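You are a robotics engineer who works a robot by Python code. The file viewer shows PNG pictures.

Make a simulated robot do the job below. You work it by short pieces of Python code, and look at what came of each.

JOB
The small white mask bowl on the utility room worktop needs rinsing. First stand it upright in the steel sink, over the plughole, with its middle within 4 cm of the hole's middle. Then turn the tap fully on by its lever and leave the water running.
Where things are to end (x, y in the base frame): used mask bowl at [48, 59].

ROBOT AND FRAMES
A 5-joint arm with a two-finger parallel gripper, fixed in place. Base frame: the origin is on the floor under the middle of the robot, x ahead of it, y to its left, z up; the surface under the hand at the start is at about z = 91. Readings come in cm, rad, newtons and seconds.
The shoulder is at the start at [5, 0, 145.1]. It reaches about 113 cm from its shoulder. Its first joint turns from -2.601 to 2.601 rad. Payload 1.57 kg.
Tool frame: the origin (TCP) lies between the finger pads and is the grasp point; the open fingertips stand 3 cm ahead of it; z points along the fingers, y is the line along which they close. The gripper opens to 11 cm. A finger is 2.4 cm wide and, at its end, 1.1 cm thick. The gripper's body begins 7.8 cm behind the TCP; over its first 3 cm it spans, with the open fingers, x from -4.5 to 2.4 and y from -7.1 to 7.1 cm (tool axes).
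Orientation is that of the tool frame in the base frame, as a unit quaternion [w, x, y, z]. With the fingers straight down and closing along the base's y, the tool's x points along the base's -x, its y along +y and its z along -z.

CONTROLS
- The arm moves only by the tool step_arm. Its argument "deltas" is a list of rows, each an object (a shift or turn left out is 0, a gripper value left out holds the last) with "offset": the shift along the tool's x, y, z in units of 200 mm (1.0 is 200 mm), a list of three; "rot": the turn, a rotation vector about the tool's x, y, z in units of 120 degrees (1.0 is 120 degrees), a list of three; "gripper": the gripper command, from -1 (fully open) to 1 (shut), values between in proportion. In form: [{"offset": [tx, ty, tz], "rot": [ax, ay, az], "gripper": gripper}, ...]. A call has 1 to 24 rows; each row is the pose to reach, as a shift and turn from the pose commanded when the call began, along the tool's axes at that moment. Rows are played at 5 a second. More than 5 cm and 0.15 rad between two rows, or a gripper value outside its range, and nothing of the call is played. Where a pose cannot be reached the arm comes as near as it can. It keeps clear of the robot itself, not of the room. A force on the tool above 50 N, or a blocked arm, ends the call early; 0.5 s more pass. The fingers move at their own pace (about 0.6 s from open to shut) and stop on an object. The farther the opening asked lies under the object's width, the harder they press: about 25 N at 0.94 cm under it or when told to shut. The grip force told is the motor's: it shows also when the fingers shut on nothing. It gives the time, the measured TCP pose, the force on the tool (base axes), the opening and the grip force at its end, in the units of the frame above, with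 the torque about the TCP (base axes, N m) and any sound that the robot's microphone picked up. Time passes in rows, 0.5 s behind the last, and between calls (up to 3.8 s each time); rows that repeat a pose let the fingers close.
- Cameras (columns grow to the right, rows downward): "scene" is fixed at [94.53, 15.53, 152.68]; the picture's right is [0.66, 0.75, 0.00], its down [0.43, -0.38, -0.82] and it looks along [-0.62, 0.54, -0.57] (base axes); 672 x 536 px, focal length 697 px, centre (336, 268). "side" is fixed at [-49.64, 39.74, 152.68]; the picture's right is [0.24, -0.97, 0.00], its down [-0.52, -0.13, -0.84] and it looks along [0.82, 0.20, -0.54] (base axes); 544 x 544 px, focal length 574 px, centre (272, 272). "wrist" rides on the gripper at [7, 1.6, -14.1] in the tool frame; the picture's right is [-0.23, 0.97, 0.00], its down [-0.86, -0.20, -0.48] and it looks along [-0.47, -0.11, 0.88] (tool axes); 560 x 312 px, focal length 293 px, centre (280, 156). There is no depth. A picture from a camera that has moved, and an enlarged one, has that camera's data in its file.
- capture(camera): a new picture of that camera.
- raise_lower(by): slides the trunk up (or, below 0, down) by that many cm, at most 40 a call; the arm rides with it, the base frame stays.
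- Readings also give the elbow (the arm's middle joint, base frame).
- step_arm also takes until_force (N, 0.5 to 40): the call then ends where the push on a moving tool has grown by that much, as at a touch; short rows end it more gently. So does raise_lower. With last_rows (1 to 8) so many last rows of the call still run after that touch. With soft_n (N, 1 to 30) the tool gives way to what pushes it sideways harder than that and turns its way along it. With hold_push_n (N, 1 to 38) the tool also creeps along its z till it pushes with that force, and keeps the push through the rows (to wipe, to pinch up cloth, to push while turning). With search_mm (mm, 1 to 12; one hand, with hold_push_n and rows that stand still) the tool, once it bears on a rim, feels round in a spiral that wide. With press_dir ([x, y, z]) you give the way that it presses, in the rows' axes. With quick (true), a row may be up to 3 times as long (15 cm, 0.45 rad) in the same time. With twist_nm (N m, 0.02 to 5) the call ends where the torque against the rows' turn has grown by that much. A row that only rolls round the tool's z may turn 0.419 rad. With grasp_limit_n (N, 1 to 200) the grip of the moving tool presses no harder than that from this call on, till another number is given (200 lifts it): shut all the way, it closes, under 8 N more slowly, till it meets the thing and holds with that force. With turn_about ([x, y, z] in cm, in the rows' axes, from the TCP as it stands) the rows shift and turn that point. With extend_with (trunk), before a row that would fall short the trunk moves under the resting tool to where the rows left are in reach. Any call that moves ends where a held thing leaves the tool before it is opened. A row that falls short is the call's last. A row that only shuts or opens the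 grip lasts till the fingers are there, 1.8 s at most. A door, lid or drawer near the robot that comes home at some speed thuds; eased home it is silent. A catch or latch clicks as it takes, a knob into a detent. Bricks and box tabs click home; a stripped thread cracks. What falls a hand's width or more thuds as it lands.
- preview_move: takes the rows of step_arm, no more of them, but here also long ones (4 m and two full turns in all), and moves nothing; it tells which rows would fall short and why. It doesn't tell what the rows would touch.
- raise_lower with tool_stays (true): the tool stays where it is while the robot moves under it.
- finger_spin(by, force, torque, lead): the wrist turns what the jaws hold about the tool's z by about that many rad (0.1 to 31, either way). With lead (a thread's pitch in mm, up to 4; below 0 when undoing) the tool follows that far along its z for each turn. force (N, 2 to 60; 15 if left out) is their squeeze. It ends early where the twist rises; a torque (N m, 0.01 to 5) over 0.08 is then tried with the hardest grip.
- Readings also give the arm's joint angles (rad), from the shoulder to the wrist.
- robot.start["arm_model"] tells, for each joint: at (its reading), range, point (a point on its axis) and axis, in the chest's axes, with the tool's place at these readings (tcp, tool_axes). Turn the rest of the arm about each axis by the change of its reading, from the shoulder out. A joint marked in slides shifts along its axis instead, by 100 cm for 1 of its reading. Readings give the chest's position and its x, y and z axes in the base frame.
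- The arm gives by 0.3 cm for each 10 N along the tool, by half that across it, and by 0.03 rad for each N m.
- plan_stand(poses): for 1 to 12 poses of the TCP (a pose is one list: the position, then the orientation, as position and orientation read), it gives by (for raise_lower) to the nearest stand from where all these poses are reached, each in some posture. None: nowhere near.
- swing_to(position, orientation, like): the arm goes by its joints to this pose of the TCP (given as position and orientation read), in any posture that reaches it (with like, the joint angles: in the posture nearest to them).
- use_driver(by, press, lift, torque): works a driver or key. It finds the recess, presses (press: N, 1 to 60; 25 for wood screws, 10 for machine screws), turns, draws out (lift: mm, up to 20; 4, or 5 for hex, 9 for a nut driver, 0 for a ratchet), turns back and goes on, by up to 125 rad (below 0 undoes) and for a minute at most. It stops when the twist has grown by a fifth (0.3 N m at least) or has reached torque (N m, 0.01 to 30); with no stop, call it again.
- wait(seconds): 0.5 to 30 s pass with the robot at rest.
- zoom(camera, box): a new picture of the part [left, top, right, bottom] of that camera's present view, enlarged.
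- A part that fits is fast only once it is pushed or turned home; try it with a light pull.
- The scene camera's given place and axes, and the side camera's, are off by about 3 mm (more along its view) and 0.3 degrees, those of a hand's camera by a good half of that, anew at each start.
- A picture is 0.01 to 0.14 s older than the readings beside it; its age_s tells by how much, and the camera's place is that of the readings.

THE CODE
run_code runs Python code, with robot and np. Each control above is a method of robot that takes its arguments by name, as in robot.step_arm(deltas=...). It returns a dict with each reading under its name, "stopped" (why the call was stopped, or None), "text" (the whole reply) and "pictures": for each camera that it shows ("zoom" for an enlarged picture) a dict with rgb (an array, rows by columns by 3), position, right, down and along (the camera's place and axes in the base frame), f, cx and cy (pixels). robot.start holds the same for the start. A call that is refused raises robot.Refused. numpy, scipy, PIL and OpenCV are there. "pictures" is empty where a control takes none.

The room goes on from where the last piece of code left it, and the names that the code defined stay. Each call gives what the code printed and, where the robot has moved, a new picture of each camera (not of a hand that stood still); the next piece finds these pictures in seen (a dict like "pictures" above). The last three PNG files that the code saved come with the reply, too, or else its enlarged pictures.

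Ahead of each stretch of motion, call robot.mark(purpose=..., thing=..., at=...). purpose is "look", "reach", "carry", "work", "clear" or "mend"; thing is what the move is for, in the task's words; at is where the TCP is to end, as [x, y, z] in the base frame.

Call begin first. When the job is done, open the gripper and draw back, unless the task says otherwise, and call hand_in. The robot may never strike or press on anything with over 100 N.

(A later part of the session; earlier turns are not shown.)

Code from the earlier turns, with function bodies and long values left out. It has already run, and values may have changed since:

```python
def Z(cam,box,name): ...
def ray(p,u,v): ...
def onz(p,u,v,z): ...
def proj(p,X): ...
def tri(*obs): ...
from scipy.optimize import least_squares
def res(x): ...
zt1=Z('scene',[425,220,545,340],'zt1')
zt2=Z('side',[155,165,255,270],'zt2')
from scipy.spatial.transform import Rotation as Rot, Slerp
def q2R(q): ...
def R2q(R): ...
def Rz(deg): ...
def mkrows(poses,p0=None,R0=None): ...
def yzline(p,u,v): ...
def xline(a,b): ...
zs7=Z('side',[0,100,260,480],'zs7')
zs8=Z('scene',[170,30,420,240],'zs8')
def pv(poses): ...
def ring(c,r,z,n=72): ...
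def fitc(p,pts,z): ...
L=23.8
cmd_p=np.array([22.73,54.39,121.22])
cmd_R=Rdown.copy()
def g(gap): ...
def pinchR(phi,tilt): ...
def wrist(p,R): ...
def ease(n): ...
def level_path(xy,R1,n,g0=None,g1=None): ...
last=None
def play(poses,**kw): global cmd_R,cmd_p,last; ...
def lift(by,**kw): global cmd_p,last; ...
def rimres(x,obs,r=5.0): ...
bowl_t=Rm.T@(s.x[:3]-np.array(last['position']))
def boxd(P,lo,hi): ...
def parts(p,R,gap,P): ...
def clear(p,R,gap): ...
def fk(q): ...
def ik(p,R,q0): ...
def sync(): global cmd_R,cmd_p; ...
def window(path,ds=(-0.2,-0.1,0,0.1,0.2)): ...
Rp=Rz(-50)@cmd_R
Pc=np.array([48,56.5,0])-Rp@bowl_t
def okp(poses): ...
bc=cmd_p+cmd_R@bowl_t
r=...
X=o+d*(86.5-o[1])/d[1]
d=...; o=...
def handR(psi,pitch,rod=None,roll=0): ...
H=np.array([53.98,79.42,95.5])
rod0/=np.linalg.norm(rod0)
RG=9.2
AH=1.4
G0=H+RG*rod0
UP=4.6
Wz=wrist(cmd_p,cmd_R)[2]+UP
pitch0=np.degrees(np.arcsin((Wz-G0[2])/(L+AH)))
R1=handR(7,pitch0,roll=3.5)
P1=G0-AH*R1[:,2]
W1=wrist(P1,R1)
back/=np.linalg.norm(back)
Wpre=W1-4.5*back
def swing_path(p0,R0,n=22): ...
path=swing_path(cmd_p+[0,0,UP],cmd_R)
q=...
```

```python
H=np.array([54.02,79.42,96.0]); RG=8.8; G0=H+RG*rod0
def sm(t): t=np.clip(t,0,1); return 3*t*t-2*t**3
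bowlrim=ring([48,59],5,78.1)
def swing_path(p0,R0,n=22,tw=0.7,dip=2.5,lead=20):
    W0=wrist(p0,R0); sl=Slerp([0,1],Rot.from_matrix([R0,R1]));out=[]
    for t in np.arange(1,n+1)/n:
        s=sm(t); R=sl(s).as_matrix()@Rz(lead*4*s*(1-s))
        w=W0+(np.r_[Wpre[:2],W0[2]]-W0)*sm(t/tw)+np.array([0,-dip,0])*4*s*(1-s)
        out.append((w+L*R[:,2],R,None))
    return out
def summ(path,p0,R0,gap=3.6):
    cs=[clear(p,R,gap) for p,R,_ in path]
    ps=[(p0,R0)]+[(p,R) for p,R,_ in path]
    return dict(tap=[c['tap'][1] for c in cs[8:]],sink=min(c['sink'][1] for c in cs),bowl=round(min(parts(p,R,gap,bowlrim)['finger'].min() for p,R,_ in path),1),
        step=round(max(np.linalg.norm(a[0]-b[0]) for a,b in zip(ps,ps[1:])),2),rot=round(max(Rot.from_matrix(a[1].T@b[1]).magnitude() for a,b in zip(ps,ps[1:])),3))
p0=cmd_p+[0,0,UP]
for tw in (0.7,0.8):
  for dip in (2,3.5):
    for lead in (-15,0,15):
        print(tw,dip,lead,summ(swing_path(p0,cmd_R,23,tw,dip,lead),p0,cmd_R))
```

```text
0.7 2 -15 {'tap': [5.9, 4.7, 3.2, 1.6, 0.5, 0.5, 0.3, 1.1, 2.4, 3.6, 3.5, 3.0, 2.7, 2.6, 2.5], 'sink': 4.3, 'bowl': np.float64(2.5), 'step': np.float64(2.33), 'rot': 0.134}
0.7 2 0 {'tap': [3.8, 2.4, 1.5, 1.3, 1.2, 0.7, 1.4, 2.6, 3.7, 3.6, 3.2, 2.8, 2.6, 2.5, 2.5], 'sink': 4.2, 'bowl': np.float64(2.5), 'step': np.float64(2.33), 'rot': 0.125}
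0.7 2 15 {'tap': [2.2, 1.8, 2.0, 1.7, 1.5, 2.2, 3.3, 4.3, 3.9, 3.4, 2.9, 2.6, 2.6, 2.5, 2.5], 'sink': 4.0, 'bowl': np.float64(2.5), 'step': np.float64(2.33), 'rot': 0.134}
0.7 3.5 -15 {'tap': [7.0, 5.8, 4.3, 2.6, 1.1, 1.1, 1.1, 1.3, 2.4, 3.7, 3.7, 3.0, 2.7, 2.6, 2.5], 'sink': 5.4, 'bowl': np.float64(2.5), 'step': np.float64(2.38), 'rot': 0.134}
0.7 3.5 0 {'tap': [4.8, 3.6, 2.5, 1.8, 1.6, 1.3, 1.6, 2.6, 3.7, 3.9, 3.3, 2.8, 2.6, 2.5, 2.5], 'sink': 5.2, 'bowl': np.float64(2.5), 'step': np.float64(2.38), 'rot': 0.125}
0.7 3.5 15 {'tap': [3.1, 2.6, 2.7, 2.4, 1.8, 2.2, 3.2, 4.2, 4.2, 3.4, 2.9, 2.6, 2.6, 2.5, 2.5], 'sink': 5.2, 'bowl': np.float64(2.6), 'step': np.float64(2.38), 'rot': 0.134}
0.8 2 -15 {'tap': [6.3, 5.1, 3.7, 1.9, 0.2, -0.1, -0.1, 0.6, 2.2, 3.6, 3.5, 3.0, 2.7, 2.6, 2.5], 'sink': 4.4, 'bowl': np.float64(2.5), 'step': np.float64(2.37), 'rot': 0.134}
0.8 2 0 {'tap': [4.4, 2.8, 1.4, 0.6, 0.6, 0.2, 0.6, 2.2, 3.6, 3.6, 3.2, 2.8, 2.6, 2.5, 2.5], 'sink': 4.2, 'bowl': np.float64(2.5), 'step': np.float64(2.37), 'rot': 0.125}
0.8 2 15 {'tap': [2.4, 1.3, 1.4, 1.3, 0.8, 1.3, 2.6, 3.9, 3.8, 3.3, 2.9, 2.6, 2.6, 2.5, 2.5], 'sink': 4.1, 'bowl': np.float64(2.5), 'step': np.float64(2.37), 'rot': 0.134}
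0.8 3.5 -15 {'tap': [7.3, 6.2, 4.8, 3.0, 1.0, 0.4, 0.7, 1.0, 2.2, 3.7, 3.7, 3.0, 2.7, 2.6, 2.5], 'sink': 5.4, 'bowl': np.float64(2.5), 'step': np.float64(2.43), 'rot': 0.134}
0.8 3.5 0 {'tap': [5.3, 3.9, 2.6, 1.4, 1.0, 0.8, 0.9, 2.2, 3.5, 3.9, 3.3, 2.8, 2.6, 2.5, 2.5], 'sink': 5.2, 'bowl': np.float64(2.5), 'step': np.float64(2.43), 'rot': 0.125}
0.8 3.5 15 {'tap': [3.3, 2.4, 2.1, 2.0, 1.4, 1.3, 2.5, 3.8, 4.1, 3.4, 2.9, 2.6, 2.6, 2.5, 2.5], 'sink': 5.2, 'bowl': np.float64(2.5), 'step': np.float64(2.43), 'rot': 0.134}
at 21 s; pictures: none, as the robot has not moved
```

```python
def swing_path(p0,R0,n=23,tw=0.75,dip=2.5,lead=0):
    W0=wrist(p0,R0); pt0=np.degrees(np.arcsin(-R0[2,2])); E=Rot.from_matrix(handR(0,pt0,roll=-90).T@R0).as_rotvec(); out=[]
    for t in np.arange(1,n+1)/n:
        s=sm(t); R=handR(7*s*s,pt0+(pitch0-pt0)*s,roll=-90+93.5*s+lead*4*s*(1-s))@Rot.from_rotvec(E*(1-s)).as_matrix()
        w=W0+(np.r_[Wpre[:2],W0[2]]-W0)*sm(t/tw)+np.array([0,-dip,0])*4*s*(1-s)
        out.append((w+L*R[:,2],R,None))
    return out
for tw in (0.7,0.85):
  for dip in (3,4):
    for lead in (-10,0,10):
        print(tw,dip,lead,summ(swing_path(p0,cmd_R,23,tw,dip,lead),p0,cmd_R))
```

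```text
0.7 3 -10 {'tap': [5.2, 3.8, 3.0, 2.8, 3.0, 2.7, 2.8, 3.4, 4.3, 4.8, 4.2, 3.4, 2.9, 2.6, 2.5], 'sink': 4.1, 'bowl': np.float64(2.5), 'step': np.float64(2.11), 'rot': 0.137}
0.7 3 0 {'tap': [3.9, 2.9, 3.0, 3.3, 3.1, 3.2, 3.7, 4.5, 5.1, 4.8, 4.0, 3.3, 2.9, 2.6, 2.5], 'sink': 4.2, 'bowl': np.float64(2.5), 'step': np.float64(2.11), 'rot': 0.132}
0.7 3 10 {'tap': [3.1, 3.0, 3.4, 3.4, 3.6, 4.2, 5.0, 5.7, 5.1, 4.5, 3.8, 3.2, 2.8, 2.6, 2.5], 'sink': 4.2, 'bowl': np.float64(2.5), 'step': np.float64(2.11), 'rot': 0.137}
0.7 4 -10 {'tap': [5.7, 4.5, 3.6, 3.2, 3.4, 3.1, 2.9, 3.4, 4.3, 5.0, 4.2, 3.4, 2.9, 2.6, 2.5], 'sink': 4.8, 'bowl': np.float64(2.5), 'step': np.float64(2.13), 'rot': 0.137}
0.7 4 0 {'tap': [4.5, 3.6, 3.5, 3.8, 3.6, 3.4, 3.8, 4.5, 5.2, 5.0, 4.0, 3.3, 2.9, 2.6, 2.5], 'sink': 4.8, 'bowl': np.float64(2.5), 'step': np.float64(2.13), 'rot': 0.132}
0.7 4 10 {'tap': [3.6, 3.5, 4.0, 3.9, 3.9, 4.3, 4.9, 5.6, 5.6, 4.6, 3.8, 3.2, 2.8, 2.6, 2.5], 'sink': 4.9, 'bowl': np.float64(2.5), 'step': np.float64(2.13), 'rot': 0.137}
0.85 3 -10 {'tap': [5.7, 4.2, 2.8, 1.8, 1.9, 1.8, 1.7, 2.6, 3.9, 4.6, 4.2, 3.4, 2.9, 2.6, 2.5], 'sink': 4.2, 'bowl': np.float64(2.5), 'step': np.float64(2.12), 'rot': 0.137}
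0.85 3 0 {'tap': [4.3, 2.8, 2.1, 2.2, 2.2, 1.9, 2.5, 3.7, 4.8, 4.7, 4.0, 3.3, 2.9, 2.6, 2.5], 'sink': 4.2, 'bowl': np.float64(2.5), 'step': np.float64(2.12), 'rot': 0.132}
0.85 3 10 {'tap': [3.1, 2.2, 2.5, 2.5, 2.3, 2.8, 3.7, 4.8, 4.9, 4.4, 3.8, 3.2, 2.8, 2.6, 2.5], 'sink': 4.3, 'bowl': np.float64(2.5), 'step': np.float64(2.12), 'rot': 0.137}
0.85 4 -10 {'tap': [6.3, 4.8, 3.5, 2.4, 2.3, 2.2, 1.8, 2.6, 3.8, 4.9, 4.2, 3.4, 2.9, 2.6, 2.5], 'sink': 4.8, 'bowl': np.float64(2.5), 'step': np.float64(2.14), 'rot': 0.137}
0.85 4 0 {'tap': [4.8, 3.5, 2.7, 2.7, 2.6, 2.2, 2.6, 3.6, 4.7, 4.8, 4.0, 3.3, 2.9, 2.6, 2.5], 'sink': 4.9, 'bowl': np.float64(2.5), 'step': np.float64(2.14), 'rot': 0.132}
0.85 4 10 {'tap': [3.6, 2.9, 3.0, 3.1, 2.7, 2.9, 3.7, 4.7, 5.3, 4.5, 3.8, 3.2, 2.8, 2.6, 2.5], 'sink': 4.9, 'bowl': np.float64(2.5), 'step': np.float64(2.14), 'rot': 0.137}
at 21 s; pictures: none, as the robot has not moved
```

```python
robot.mark(purpose='clear',thing='used mask bowl',at=[float(a) for a in p0])
r=play([(cmd_p,cmd_R,g(3.6))])
if r['finger_gap']>3.0:
    r=lift(UP)
zc=Z('scene',[260,370,420,520],'zc')
```

```text
clock: 22.0
position: [48.16, 54.0, 79.08]
orientation: [-0.001, -0.002, 0.996, 0.092]
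force: [0.1, -0.1, -0.8]
mean force: [0.17, -0.29, -0.46]
moment: [0.02, 0.01, -0.03]
finger_gap: 3.57
grip_force: 0.0
joint angles: [-0.853, 0.0, 0.0, 0.138, 0.124, -1.435, 0.84]
elbow: [42.15, 41.94, 102.38]
joints allow a turn about the tool's z of: [2.094, -3.84]
trunk travel left (down, up): [-51.8, 45.2]
chest position: [-0.12, -0.01, 102.31]
chest axes: [[1.0, 0.0, 0.0], [0.0, 1.0, -0.0001], [0.0, 0.0001, 1.0]]
cmd [48.16 53.98 79.07] rot err [-0.001 -0.    -0.001]
clock: 23.2
position: [48.23, 54.04, 83.45]
orientation: [-0.001, -0.002, 0.996, 0.093]
force: [-1.0, -0.8, -0.2]
moment: [0.0, -0.02, 0.01]
finger_gap: 3.57
grip_force: 0.1
joint angles: [-0.852, 0.0, 0.0, 0.138, 0.126, -1.433, 0.838]
elbow: [41.84, 42.03, 107.2]
trunk travel left (down, up): [-56.4, 40.6]
chest position: [0.14, 0.05, 106.88]
chest axes: [[1.0, 0.0, 0.0], [0.0, 1.0, -0.0001], [0.0, 0.0001, 1.0]]
cmd [48.16 53.98 83.67]
zc (536, 672, 3) {'position': array([ 94.53,  15.53, 152.68]), 'right': array([0.66 , 0.751, 0.   ]), 'down': array([ 0.428, -0.376, -0.822]), 'along': array([-0.617,  0.543, -0.569]), 'f': 2489.5, 'cx': 321.7, 'cy': -364.5, 'age_s': 0.086}
at 23 s; pictures: scene, wrist, side, zc.png
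```

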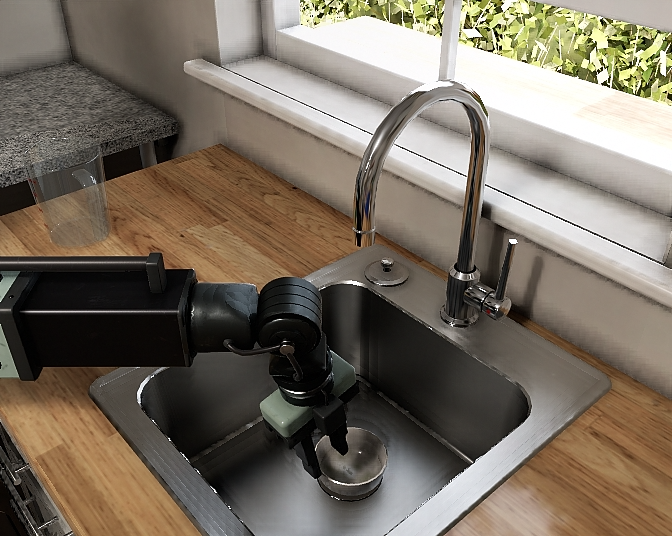

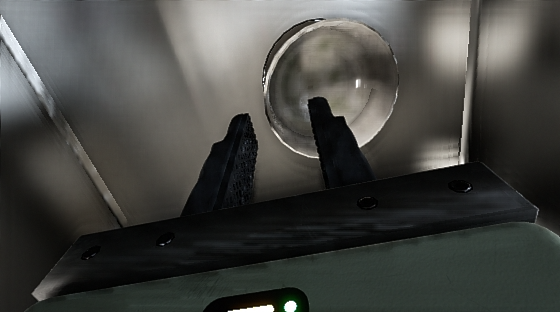

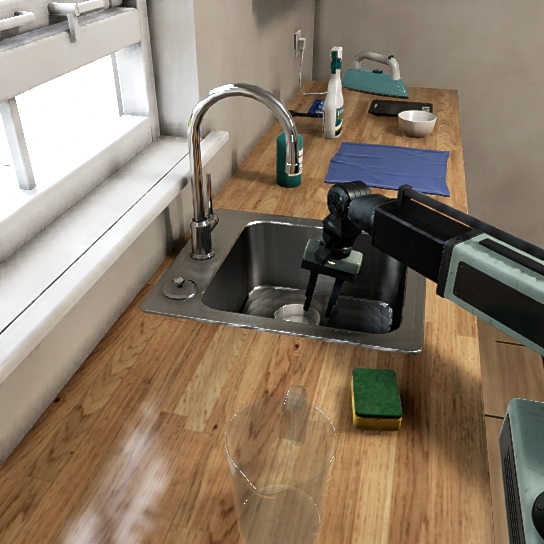

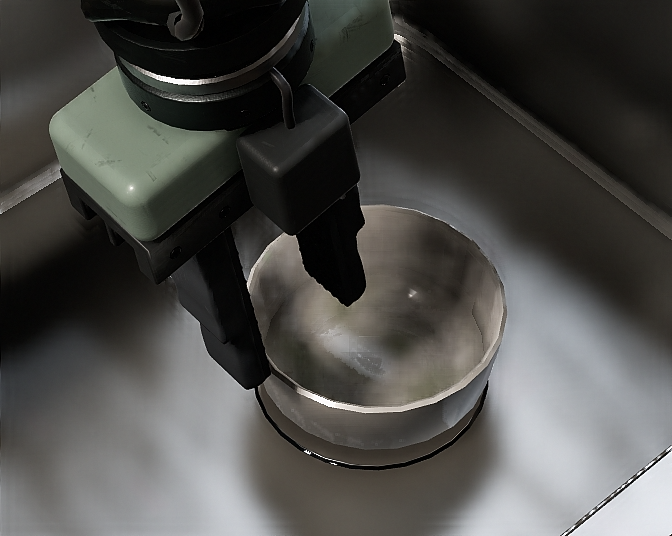

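```python
rc=[(362,205),(400,207),(440,220),(475,243),(497,272),(507,305),(501,345),(478,377),(445,398),(405,411),(365,414),(325,407),(290,392),(247,283),(260,256),(282,233)]
s=least_squares(rimres,[48,59,78,0,0],args=([(zc,rc)],));print(s.x,np.std(s.fun),fitc(zc,rc,78.1))
sync()
Wz=wrist(cmd_p,cmd_R)[2]
pitch0=np.degrees(np.arcsin((Wz-G0[2])/(L+AH)))
R1=handR(7,pitch0,roll=3.5); P1=G0-AH*R1[:,2]; W1=wrist(P1,R1); Wpre=W1-4.5*back
path=swing_path(cmd_p,cmd_R,24,0.7,4,5)
print(summ(path,cmd_p,cmd_R))
ds=np.arange(-0.3,0.301,0.05)
print(''.join('#' if okp([(p+[0,0,dz],R,None) for p,R,_ in path]) else '.' for dz in ds))
pv(path)
```

```text
[48.685 58.481 78.465 -0.008 -0.005] 0.0319495291649096 (array([48.462, 58.699,  5.017]), np.float64(0.03476790734407121))
{'tap': [4.5, 3.7, 3.7, 4.0, 3.9, 3.7, 4.0, 4.6, 5.2, 5.4, 4.7, 3.9, 3.3, 2.9, 2.7, 2.6], 'sink': 4.8, 'bowl': np.float64(2.3), 'step': np.float64(2.05), 'rot': 0.128}
...######....
every row is in reach
at 23 s; pictures: scene, wrist, side
```

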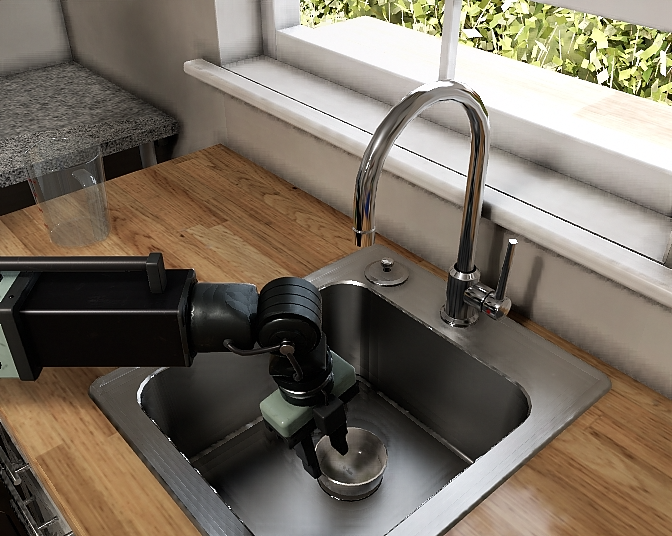

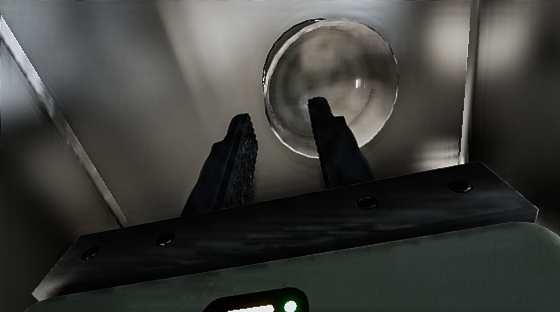

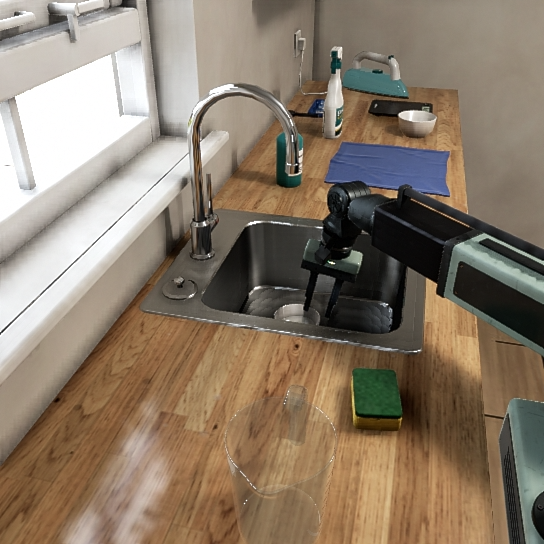

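```python
robot.mark(purpose='reach',thing='tap lever',at=[float(a) for a in P1])
r=play([(p+[0,0,-0.025],R,None) for p,R,_ in path])
zl=Z('wrist',[170,40,400,200],'zl')
zl2=Z('scene',[400,200,580,350],'zl2')
```

```text
clock: 28.2
position: [55.31, 73.35, 105.03]
orientation: [-0.522, 0.504, 0.535, 0.432]
force: [0.6, -0.5, 0.2]
moment: [-0.04, -0.02, -0.02]
finger_gap: 3.57
grip_force: 0.1
joint angles: [-0.752, 0.0, 0.0, 0.209, 1.471, -0.944, 1.693]
elbow: [51.04, 43.04, 106.76]
joints allow a turn about the tool's z of: [1.222, -4.712]
trunk travel left (down, up): [-56.4, 40.6]
chest position: [0.14, 0.04, 106.88]
chest axes: [[1.0, 0.0, 0.0], [0.0, 1.0, 0.0], [0.0, 0.0, 1.0]]
cmd [ 55.282  73.569 104.872] rot err [-0.     0.003  0.001]
zl (312, 560, 3) {'position': array([ 58.98,  60.17, 112.9 ]), 'right': array([ 0.953,  0.095, -0.289]), 'down': array([-0.185, -0.571, -0.799]), 'along': array([-0.241,  0.815, -0.527]), 'f': 571.9, 'cx': 270.2, 'cy': 226.2, 'age_s': 0.023}
zl2 (536, 672, 3) {'position': array([ 94.53,  15.53, 152.68]), 'right': array([0.66 , 0.751, 0.   ]), 'down': array([ 0.428, -0.376, -0.822]), 'along': array([-0.617,  0.543, -0.569]), 'f': 2489.5, 'cx': -214.3, 'cy': 243.0, 'age_s': 0.087}
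at 28 s; pictures: scene, wrist, side, zl.png, zl2.png
```

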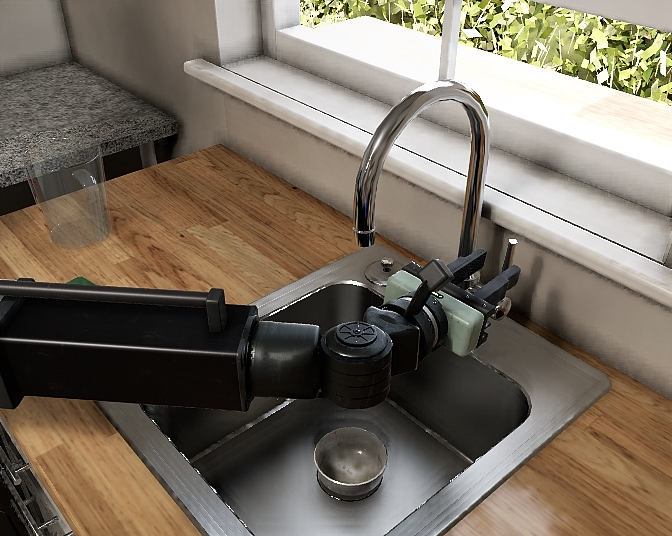

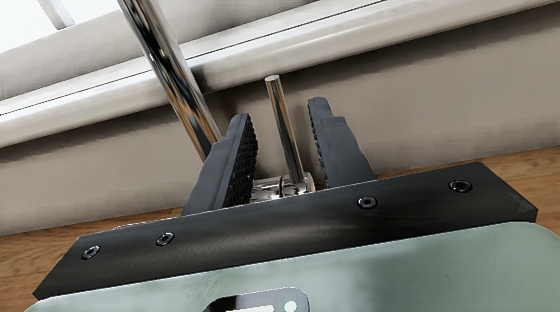

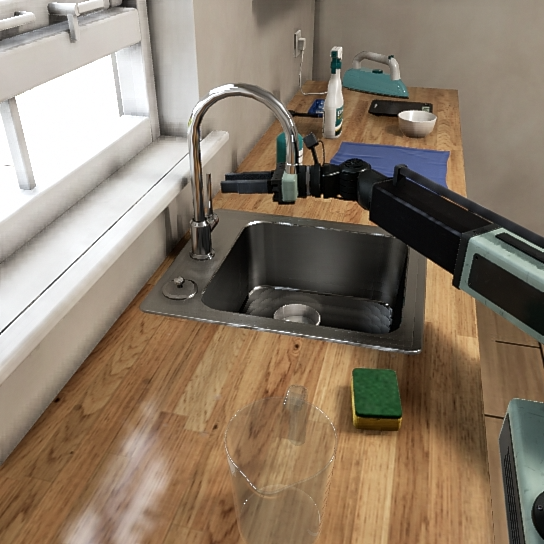

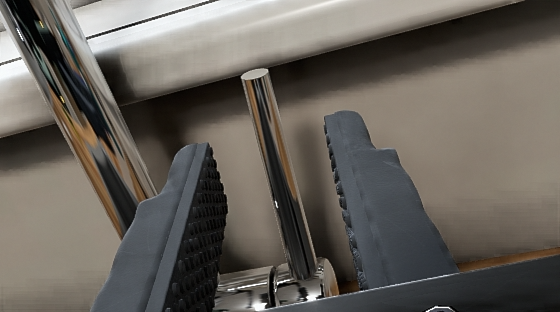

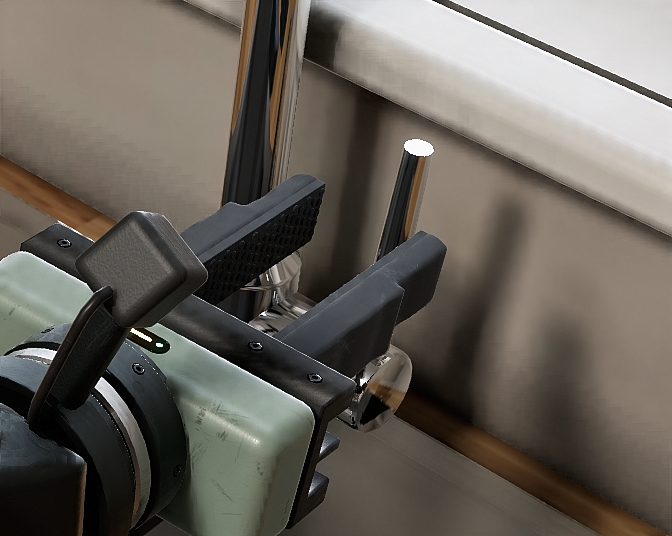

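```python
print('top',tri((zl,255,74),(zt1,462,95),(zt2,290,43)),tri((zl,255,74),(zt2,290,43)))
print('bottom',tri((zl,304,272),(zt1,402,352),(zt2,299,258)))
for uu,vv in((255,74),(304,272)):
    o,d=ray(zl,uu,vv);print(o+d*(79.42-o[1])/d[1])
print('dark line',xline((zl,150,17),(zs7,150,194)),'under',xline((zl,200,82),(zs7,150,250)))
print('fingertip mid by scene', proj(zl2,np.array(last['position'])+q2R(last['orientation'])@[1.2,-1.8,3]))
zl3=Z('wrist',[240,160,330,210],'zl3')
zl4=Z('side',[170,120,330,270],'zl4')
```

```text
top (array([ 54.645,  79.408, 106.6  ]), [0.18317049122994142, 0.15290799646946437, 0.3161239153898369]) (array([ 54.591,  79.31 , 106.578]), [0.24266619621018168, 0.24266619621019597])
bottom (array([54.018, 79.497, 97.388]), [0.28429181140679743, 0.1650593046804909, 0.3995977103893952])
[ 54.651  79.42  106.788]
[54.023 79.42  97.802]
dark line [ 84.875 108.63 ] under [ 81.332 106.43 ]
fingertip mid by scene [321.424 179.066]
zl3 (312, 560, 3) {'position': array([ 58.98,  60.17, 112.9 ]), 'right': array([ 0.953,  0.095, -0.289]), 'down': array([-0.185, -0.571, -0.799]), 'along': array([-0.241,  0.815, -0.527]), 'f': 1824.9, 'cx': 248.9, 'cy': -24.4, 'age_s': 0.023}
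zl4 (544, 544, 3) {'position': array([-49.64,  39.74, 152.68]), 'right': array([ 0.242, -0.97 ,  0.   ]), 'down': array([-0.521, -0.13 , -0.844]), 'along': array([ 0.819,  0.204, -0.537]), 'f': 1951.1, 'cx': 346.8, 'cy': 533.8, 'age_s': 0.1}
at 28 s; pictures: zl3.png, zl4.png
```

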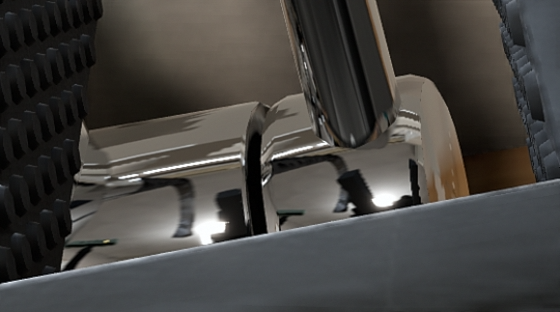

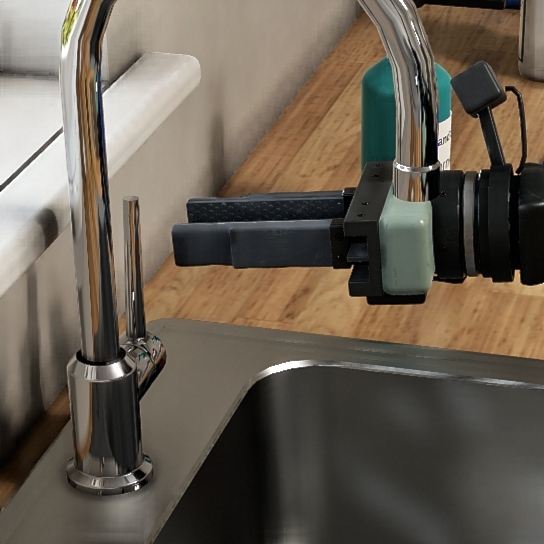

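```python
H=np.array([53.93,79.42,96.0]); rod0=np.array([54.65,79.42,106.6])-H; rod0/=np.linalg.norm(rod0)
RG=8.4; AH=1.75
sill=np.array([[x,y,z] for x in np.arange(30,80,0.5) for y,z in [(81.4,108),(81.4,106.4),(82.5,106.1),(84,105.7),(85,103),(85,99)]])
def Rx(deg): return Rot.from_euler('x',deg,degrees=True).as_matrix()
def lever_pose(al,Wz):
    d=Rx(al)@rod0; G=H+RG*d
    pt=np.degrees(np.arcsin((Wz-G[2])/(L+AH))); psi=np.interp(al,[30,70],[7,4.5])
    R=handR(psi,pt); a,b=d@R[:,1],d@R[:,0]
    R=R@Rz(np.degrees(a*b/(b*b+0.05)))
    return G-AH*R[:,2],R
sync(); Wz=wrist(cmd_p,cmd_R)[2]
P1,R1=lever_pose(0,Wz)
print(P1,clear(P1,R1,2.8))
for al in range(0,91,15):
    p,R=lever_pose(al,Wz);print(al,p,round((Rx(al)@rod0)@R[:,1],3),clear(p,R,1.0))
path=level_path(P1,R1,7,g(3.6),g(2.6))
if okp(path):
    r=play(path,until_force=5)
    if r['stopped'] is None:
        r=play([(cmd_p,cmd_R,1.0)],grasp_limit_n=15)
zl2=Z('scene',[400,200,580,350],'zl2')
zl4=Z('side',[170,120,330,270],'zl4')
```

```text
[ 54.711  77.692 104.557] {'tap': ('finger', 2.5), 'sink': ('cam2', 10.5), 'sill': ('finger', 1.1)}
0 [ 54.711  77.692 104.557] 0.003 {'tap': ('finger', 3.3), 'sink': ('cam2', 10.5), 'sill': ('finger', 1.1)}
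15 [ 54.711  75.525 104.291] 0.002 {'tap': ('body', 2.7), 'sink': ('arm', 11.0), 'sill': ('finger', 2.9)}
30 [ 54.71   73.511 103.511] 0.0 {'tap': ('body', 2.8), 'sink': ('finger', 10.9), 'sill': ('finger', 5.1)}
45 [ 54.68   71.788 102.271] -0.001 {'tap': ('body', 3.4), 'sink': ('finger', 9.5), 'sill': ('finger', 7.2)}
60 [ 54.65   70.481 100.654] -0.004 {'tap': ('neck', 4.3), 'sink': ('finger', 7.7), 'sill': ('finger', 9.3)}
75 [54.628 69.687 98.771] -0.007 {'tap': ('neck', 4.8), 'sink': ('finger', 5.9), 'sill': ('finger', 11.3)}
90 [54.623 69.463 96.75 ] -0.002 {'tap': ('neck', 5.4), 'sink': ('finger', 4.0), 'sill': ('finger', 12.5)}
clock: 30.6
position: [54.87, 77.64, 104.47]
orientation: [-0.517, 0.508, 0.541, 0.427]
force: [-0.9, 0.1, -0.4]
moment: [-0.02, -0.02, -0.02]
finger_gap: 2.75
grip_force: 0.0
joint angles: [-0.799, 0.0, 0.0, 0.236, 1.442, -0.901, 1.714]
elbow: [50.8, 46.84, 106.77]
joints allow a turn about the tool's z of: [1.222, -4.712]
trunk travel left (down, up): [-56.4, 40.6]
chest position: [0.15, 0.05, 106.88]
chest axes: [[1.0, 0.0, -0.0001], [0.0, 1.0, -0.0001], [0.0001, 0.0001, 1.0]]
cmd [ 54.711  77.692 104.557] rot err [-0.    -0.001  0.004]
clock: 32.5
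position: [54.58, 77.69, 104.58]
orientation: [-0.516, 0.509, 0.54, 0.428]
force: [-3.4, -0.1, 0.9]
mean force: [-1.97, -0.41, 0.54]
moment: [-0.03, 0.02, -0.02]
finger_gap: 1.15
grip_force: 15.2
joint angles: [-0.801, 0.0, 0.0, 0.236, 1.44, -0.899, 1.717]
elbow: [50.87, 47.09, 106.84]
joints allow a turn about the tool's z of: [1.222, -4.712]
trunk travel left (down, up): [-56.4, 40.6]
chest position: [0.11, 0.04, 106.88]
chest axes: [[1.0, 0.0, 0.0003], [0.0, 1.0, 0.0001], [-0.0003, -0.0001, 1.0]]
cmd [ 54.711  77.692 104.557] rot err [-0.    -0.001  0.   ]
zl2 (536, 672, 3) {'position': array([ 94.53,  15.53, 152.68]), 'right': array([0.66 , 0.751, 0.   ]), 'down': array([ 0.428, -0.376, -0.822]), 'along': array([-0.617,  0.543, -0.569]), 'f': 2489.5, 'cx': -214.3, 'cy': 243.0, 'age_s': 0.079}
zl4 (544, 544, 3) {'position': array([-49.64,  39.74, 152.68]), 'right': array([ 0.242, -0.97 ,  0.   ]), 'down': array([-0.521, -0.13 , -0.844]), 'along': array([ 0.819,  0.204, -0.537]), 'f': 1951.1, 'cx': 346.8, 'cy': 533.8, 'age_s': 0.092}
at 33 s; pictures: scene, wrist, side, zl2.png, zl4.png
```

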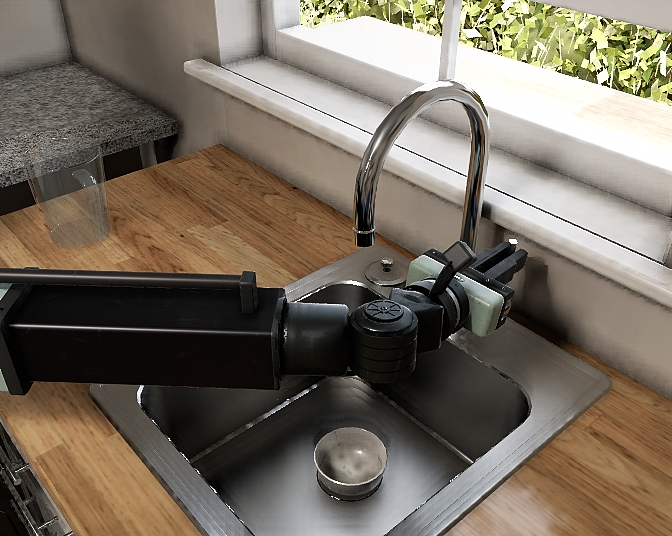

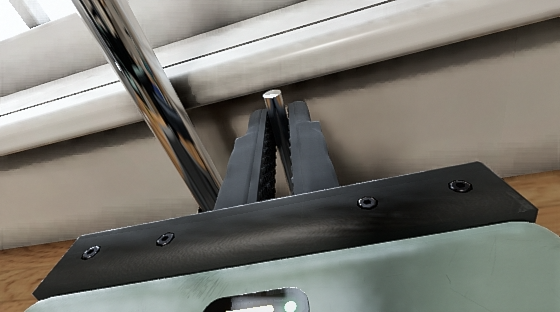

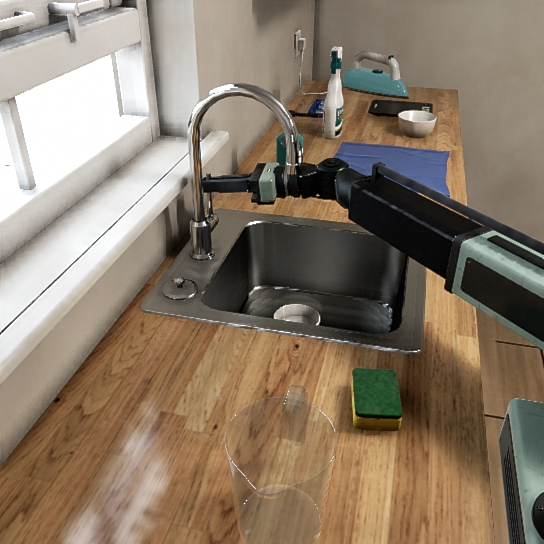

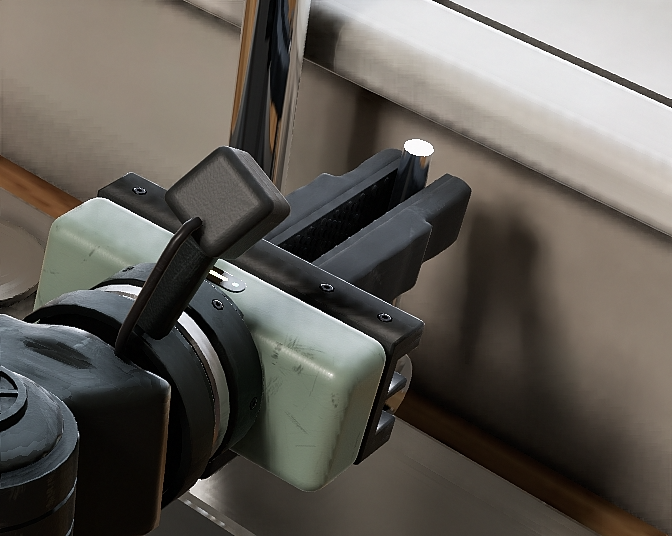

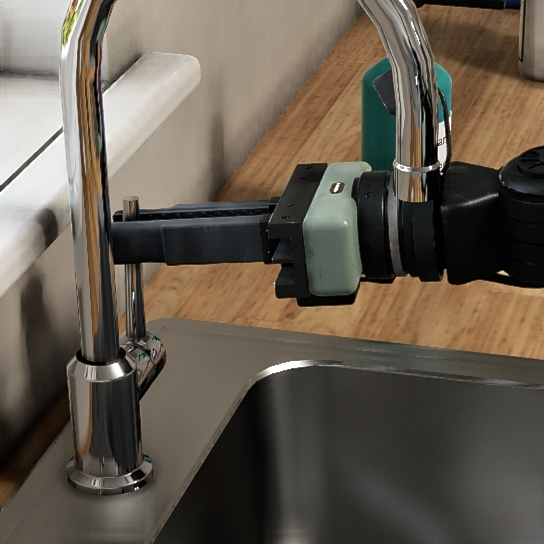

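```python
als=[0.7,1.7,3,4.5,6,8,10,12.5,15,17.5,20,22.5,25,27.5,30]
path=[lever_pose(a,Wz)+(None,) for a in als]
if okp(path):
    robot.mark(purpose='work',thing='tap lever',at=[float(a) for a in path[-1][0]])
    r=play(path,until_force=9)
zl2=Z('scene',[330,190,560,380],'zl2')
zl4=Z('side',[170,120,330,270],'zl4')
```

```text
clock: 36.0
position: [54.56, 73.82, 103.63]
orientation: [-0.494, 0.502, 0.563, 0.433]
force: [0.4, 6.5, 3.3]
moment: [0.25, 0.16, 0.03]
finger_gap: 1.15
grip_force: 14.9
joint angles: [-0.764, 0.0, 0.0, 0.208, 1.403, -0.937, 1.679]
elbow: [50.2, 43.62, 106.72]
joints allow a turn about the tool's z of: [1.222, -4.538]
trunk travel left (down, up): [-56.4, 40.6]
chest position: [0.14, 0.08, 106.88]
chest axes: [[1.0, 0.0, 0.0], [0.0, 1.0, -0.0004], [0.0, 0.0004, 1.0]]
cmd [ 54.71   73.511 103.511] rot err [0.007 0.002 0.001]
zl2 (536, 672, 3) {'position': array([ 94.53,  15.53, 152.68]), 'right': array([0.66 , 0.751, 0.   ]), 'down': array([ 0.428, -0.376, -0.822]), 'along': array([-0.617,  0.543, -0.569]), 'f': 1965.4, 'cx': 28.5, 'cy': 220.0, 'age_s': 0.081}
zl4 (544, 544, 3) {'position': array([-49.64,  39.74, 152.68]), 'right': array([ 0.242, -0.97 ,  0.   ]), 'down': array([-0.521, -0.13 , -0.844]), 'along': array([ 0.819,  0.204, -0.537]), 'f': 1951.1, 'cx': 346.8, 'cy': 533.8, 'age_s': 0.086}
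at 37 s; pictures: scene, wrist, side, zl2.png, zl4.png
```

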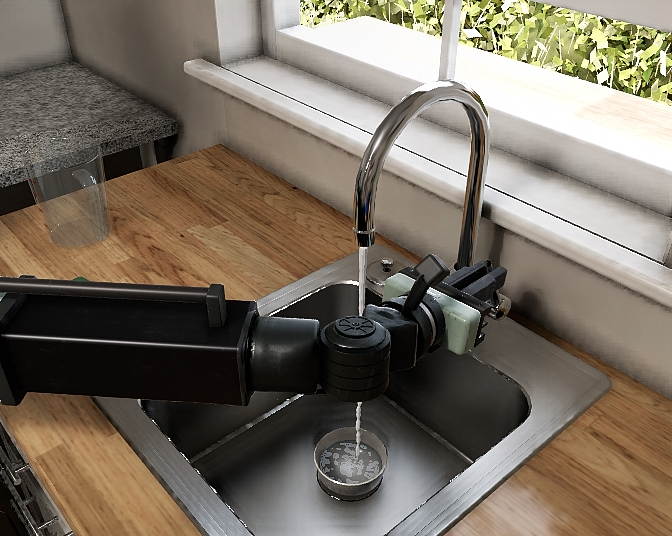

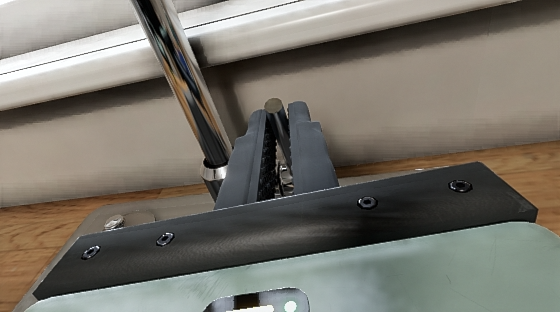

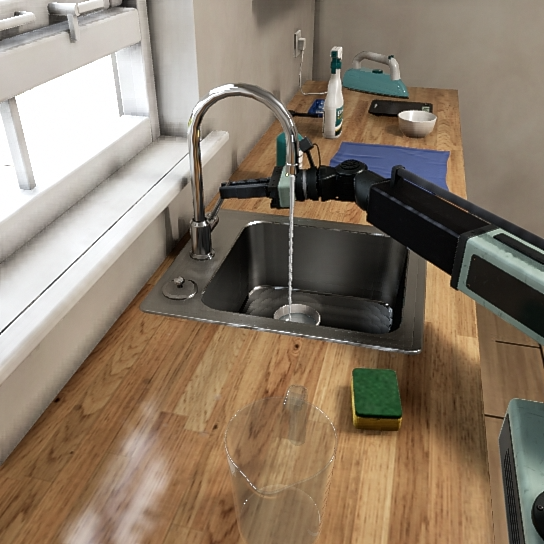

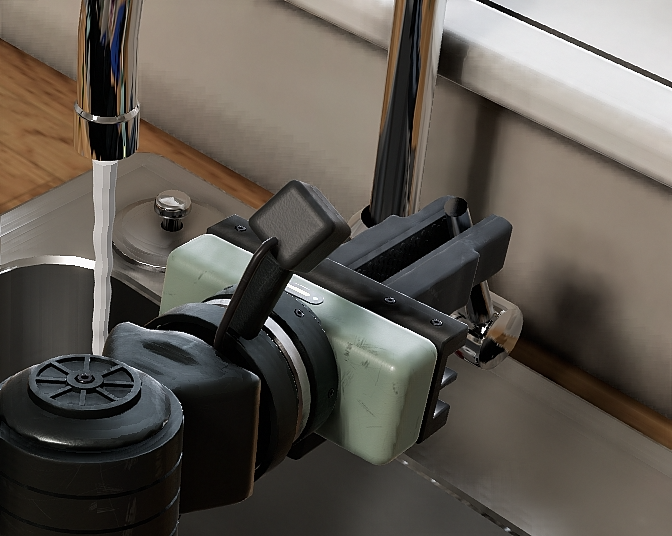

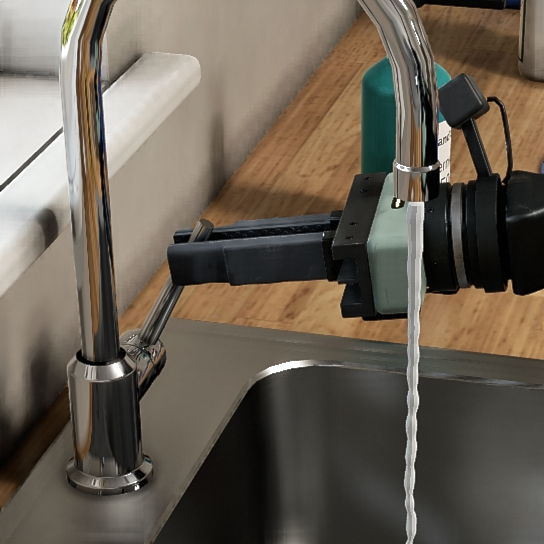

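```python
def lever_angle(*obs):
    out=[]
    for p,uu,vv in obs:
        o,d=ray(p,uu,vv);X=o+d*(54.65-o[0])/d[0];out.append((round(float(np.degrees(np.arctan2(H[1]-X[1],X[2]-H[2]))),1),round(float(np.hypot(*(X-H)[1:])),2)))
    return out
print(lever_angle((zl2,455,207),(zl4,205,224)))
als=[31,32.5]+list(np.arange(34.5,77,2.0))
path=[lever_pose(a,Wz)+(None,) for a in als]
print(len(path))
if okp(path):
    robot.mark(purpose='work',thing='tap lever',at=[float(a) for a in path[-1][0]])
    r=play(path,until_force=7)
    G=np.array(r['position'])+AH*q2R(r['orientation'])[:,2];print('hand angle',np.degrees(np.arctan2(H[1]-G[1],G[2]-H[2])),np.hypot(*(G-H)[1:]))
zl2=Z('scene',[330,190,560,380],'zl2')
zl4=Z('side',[170,120,330,270],'zl4')
zl=Z('wrist',[170,60,400,220],'zl')
```

```text
[(26.0, 10.59), (27.8, 10.3)]
24
clock: 39.0
position: [54.7, 72.09, 102.46]
orientation: [-0.474, 0.509, 0.576, 0.429]
force: [0.3, 0.2, 1.0]
moment: [0.04, -0.03, -0.06]
finger_gap: 1.15
grip_force: 14.7
joint angles: [-0.752, 0.0, 0.0, 0.195, 1.344, -0.942, 1.695]
elbow: [49.63, 41.95, 107.01]
joints allow a turn about the tool's z of: [1.222, -4.712]
trunk travel left (down, up): [-56.4, 40.6]
chest position: [0.14, 0.04, 106.87]
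chest axes: [[1.0, 0.0, 0.0], [0.0, 1.0, 0.0], [0.0, 0.0, 1.0]]
stopped in row 9: the force on the tool changed by as much as was asked; the commanded pose now lies on the row's line, as far along as the tool got
cmd [ 54.7   72.09 102.46] rot err [0. 0. 0.]
hand angle 42.46284236388642 8.324510838199748
zl2 (536, 672, 3) {'position': array([ 94.53,  15.53, 152.68]), 'right': array([0.66 , 0.751, 0.   ]), 'down': array([ 0.428, -0.376, -0.822]), 'along': array([-0.617,  0.543, -0.569]), 'f': 1965.4, 'cx': 28.5, 'cy': 220.0, 'age_s': 0.072}
zl4 (544, 544, 3) {'position': array([-49.64,  39.74, 152.68]), 'right': array([ 0.242, -0.97 ,  0.   ]), 'down': array([-0.521, -0.13 , -0.844]), 'along': array([ 0.819,  0.204, -0.537]), 'f': 1951.1, 'cx': 346.8, 'cy': 533.8, 'age_s': 0.063}
zl (312, 560, 3) {'position': array([ 57.61,  59.78, 111.93]), 'right': array([ 0.975,  0.07 , -0.213]), 'down': array([-0.119, -0.644, -0.755]), 'along': array([-0.19 ,  0.762, -0.62 ]), 'f': 571.9, 'cx': 270.2, 'cy': 187.2, 'age_s': 0.018}
at 39 s; pictures: scene, wrist, side, zl2.png, zl4.png, zl.png
```

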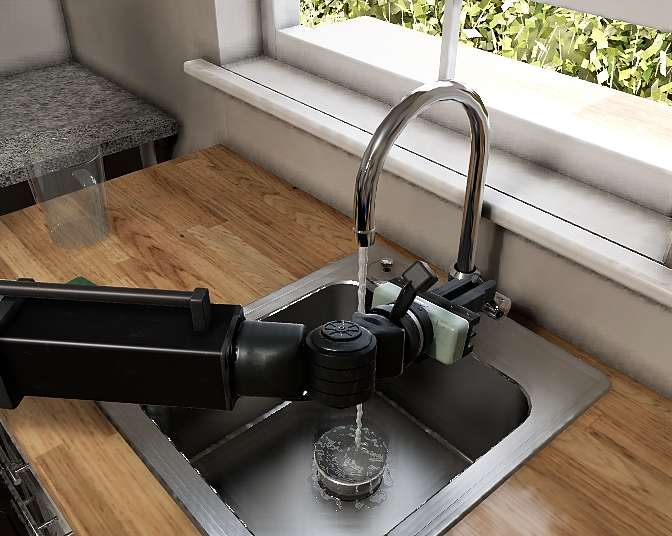

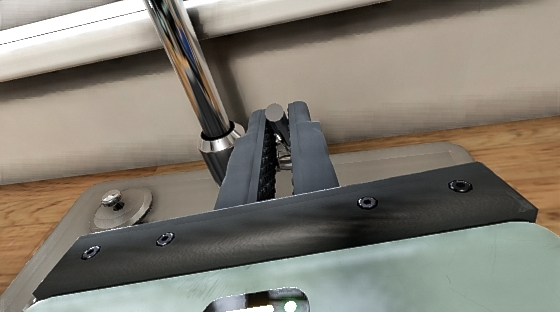

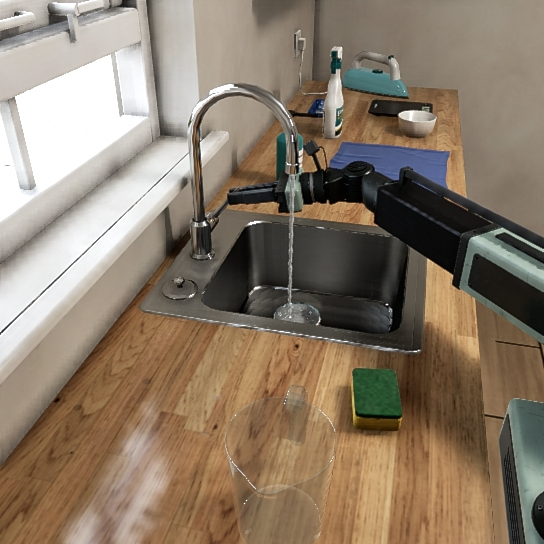

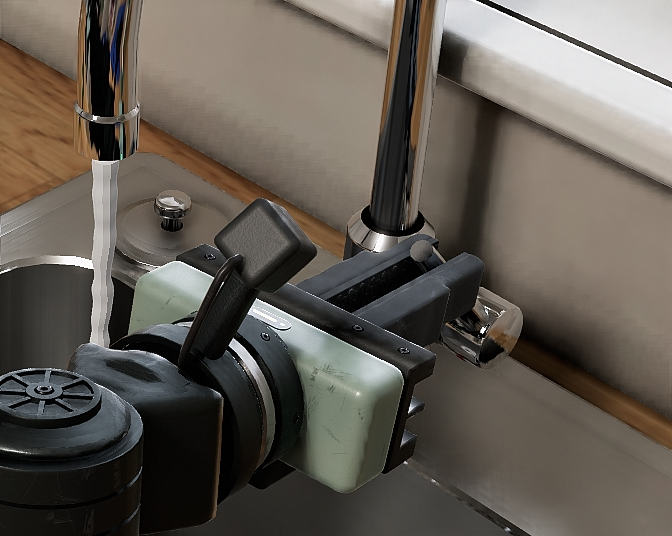

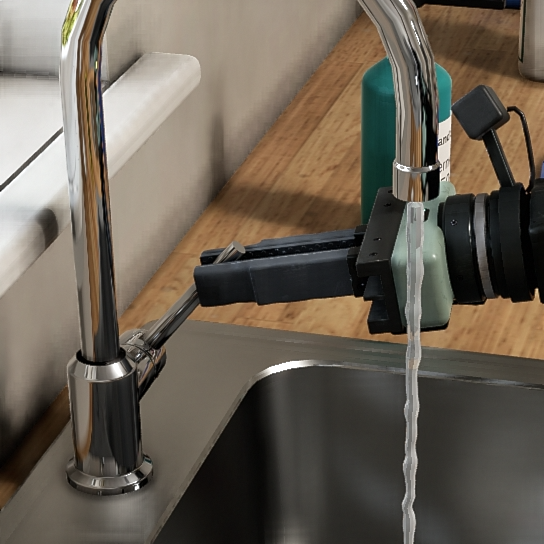

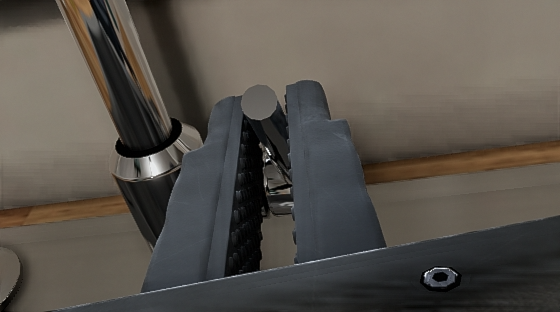

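```python
print(lever_angle((zl2,421,251),(zl4,239,247),(zl,259,102)))
als=[43.5,44.5,45.5,46.5,47.5,48.5,49.7]+list(np.arange(51,76,1.5))
path=[lever_pose(a,wrist(cmd_p,cmd_R)[2])+(None,) for a in als]
print(len(path))
if okp(path):
    r=play(path,until_force=16)
    G=np.array(r['position'])+AH*q2R(r['orientation'])[:,2];print('hand angle',np.degrees(np.arctan2(H[1]-G[1],G[2]-H[2])),np.hypot(*(G-H)[1:]))
zl2=Z('scene',[330,190,560,380],'zl2')
zl4=Z('side',[170,120,330,270],'zl4')
zl=Z('wrist',[170,60,400,220],'zl')
```

```text
[(39.2, 10.53), (41.4, 10.44), (38.1, 10.36)]
24
clock: 41.5
position: [54.6, 71.81, 102.25]
orientation: [-0.47, 0.516, 0.576, 0.426]
force: [0.0, -2.0, 0.7]
moment: [-0.1, -0.03, 0.05]
finger_gap: 1.15
grip_force: 15.6
joint angles: [-0.75, 0.0, 0.0, 0.192, 1.325, -0.937, 1.712]
elbow: [49.97, 41.85, 106.67]
joints allow a turn about the tool's z of: [1.222, -4.712]
trunk travel left (down, up): [-56.4, 40.6]
chest position: [0.15, 0.04, 106.86]
chest axes: [[1.0, 0.0, -0.0001], [0.0, 1.0, 0.0], [0.0001, 0.0, 1.0]]
stopped in row 8: the force on the tool changed by as much as was asked; the commanded pose now lies on the row's line, as far along as the tool got
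cmd [ 54.6   71.81 102.25] rot err [0. 0. 0.]
hand angle 44.97729082545658 8.351498892878618
zl2 (536, 672, 3) {'position': array([ 94.53,  15.53, 152.68]), 'right': array([0.66 , 0.751, 0.   ]), 'down': array([ 0.428, -0.376, -0.822]), 'along': array([-0.617,  0.543, -0.569]), 'f': 1965.4, 'cx': 28.5, 'cy': 220.0, 'age_s': 0.05}
zl4 (544, 544, 3) {'position': array([-49.64,  39.74, 152.68]), 'right': array([ 0.242, -0.97 ,  0.   ]), 'down': array([-0.521, -0.13 , -0.844]), 'along': array([ 0.819,  0.204, -0.537]), 'f': 1951.1, 'cx': 346.8, 'cy': 533.8, 'age_s': 0.063}
zl (312, 560, 3) {'position': array([ 57.45,  59.49, 111.79]), 'right': array([ 0.974,  0.059, -0.217]), 'down': array([-0.127, -0.655, -0.745]), 'along': array([-0.186,  0.753, -0.63 ]), 'f': 571.9, 'cx': 270.2, 'cy': 187.2, 'age_s': 0.019}
at 41 s; pictures: scene, wrist, side, zl2.png, zl4.png, zl.png
```

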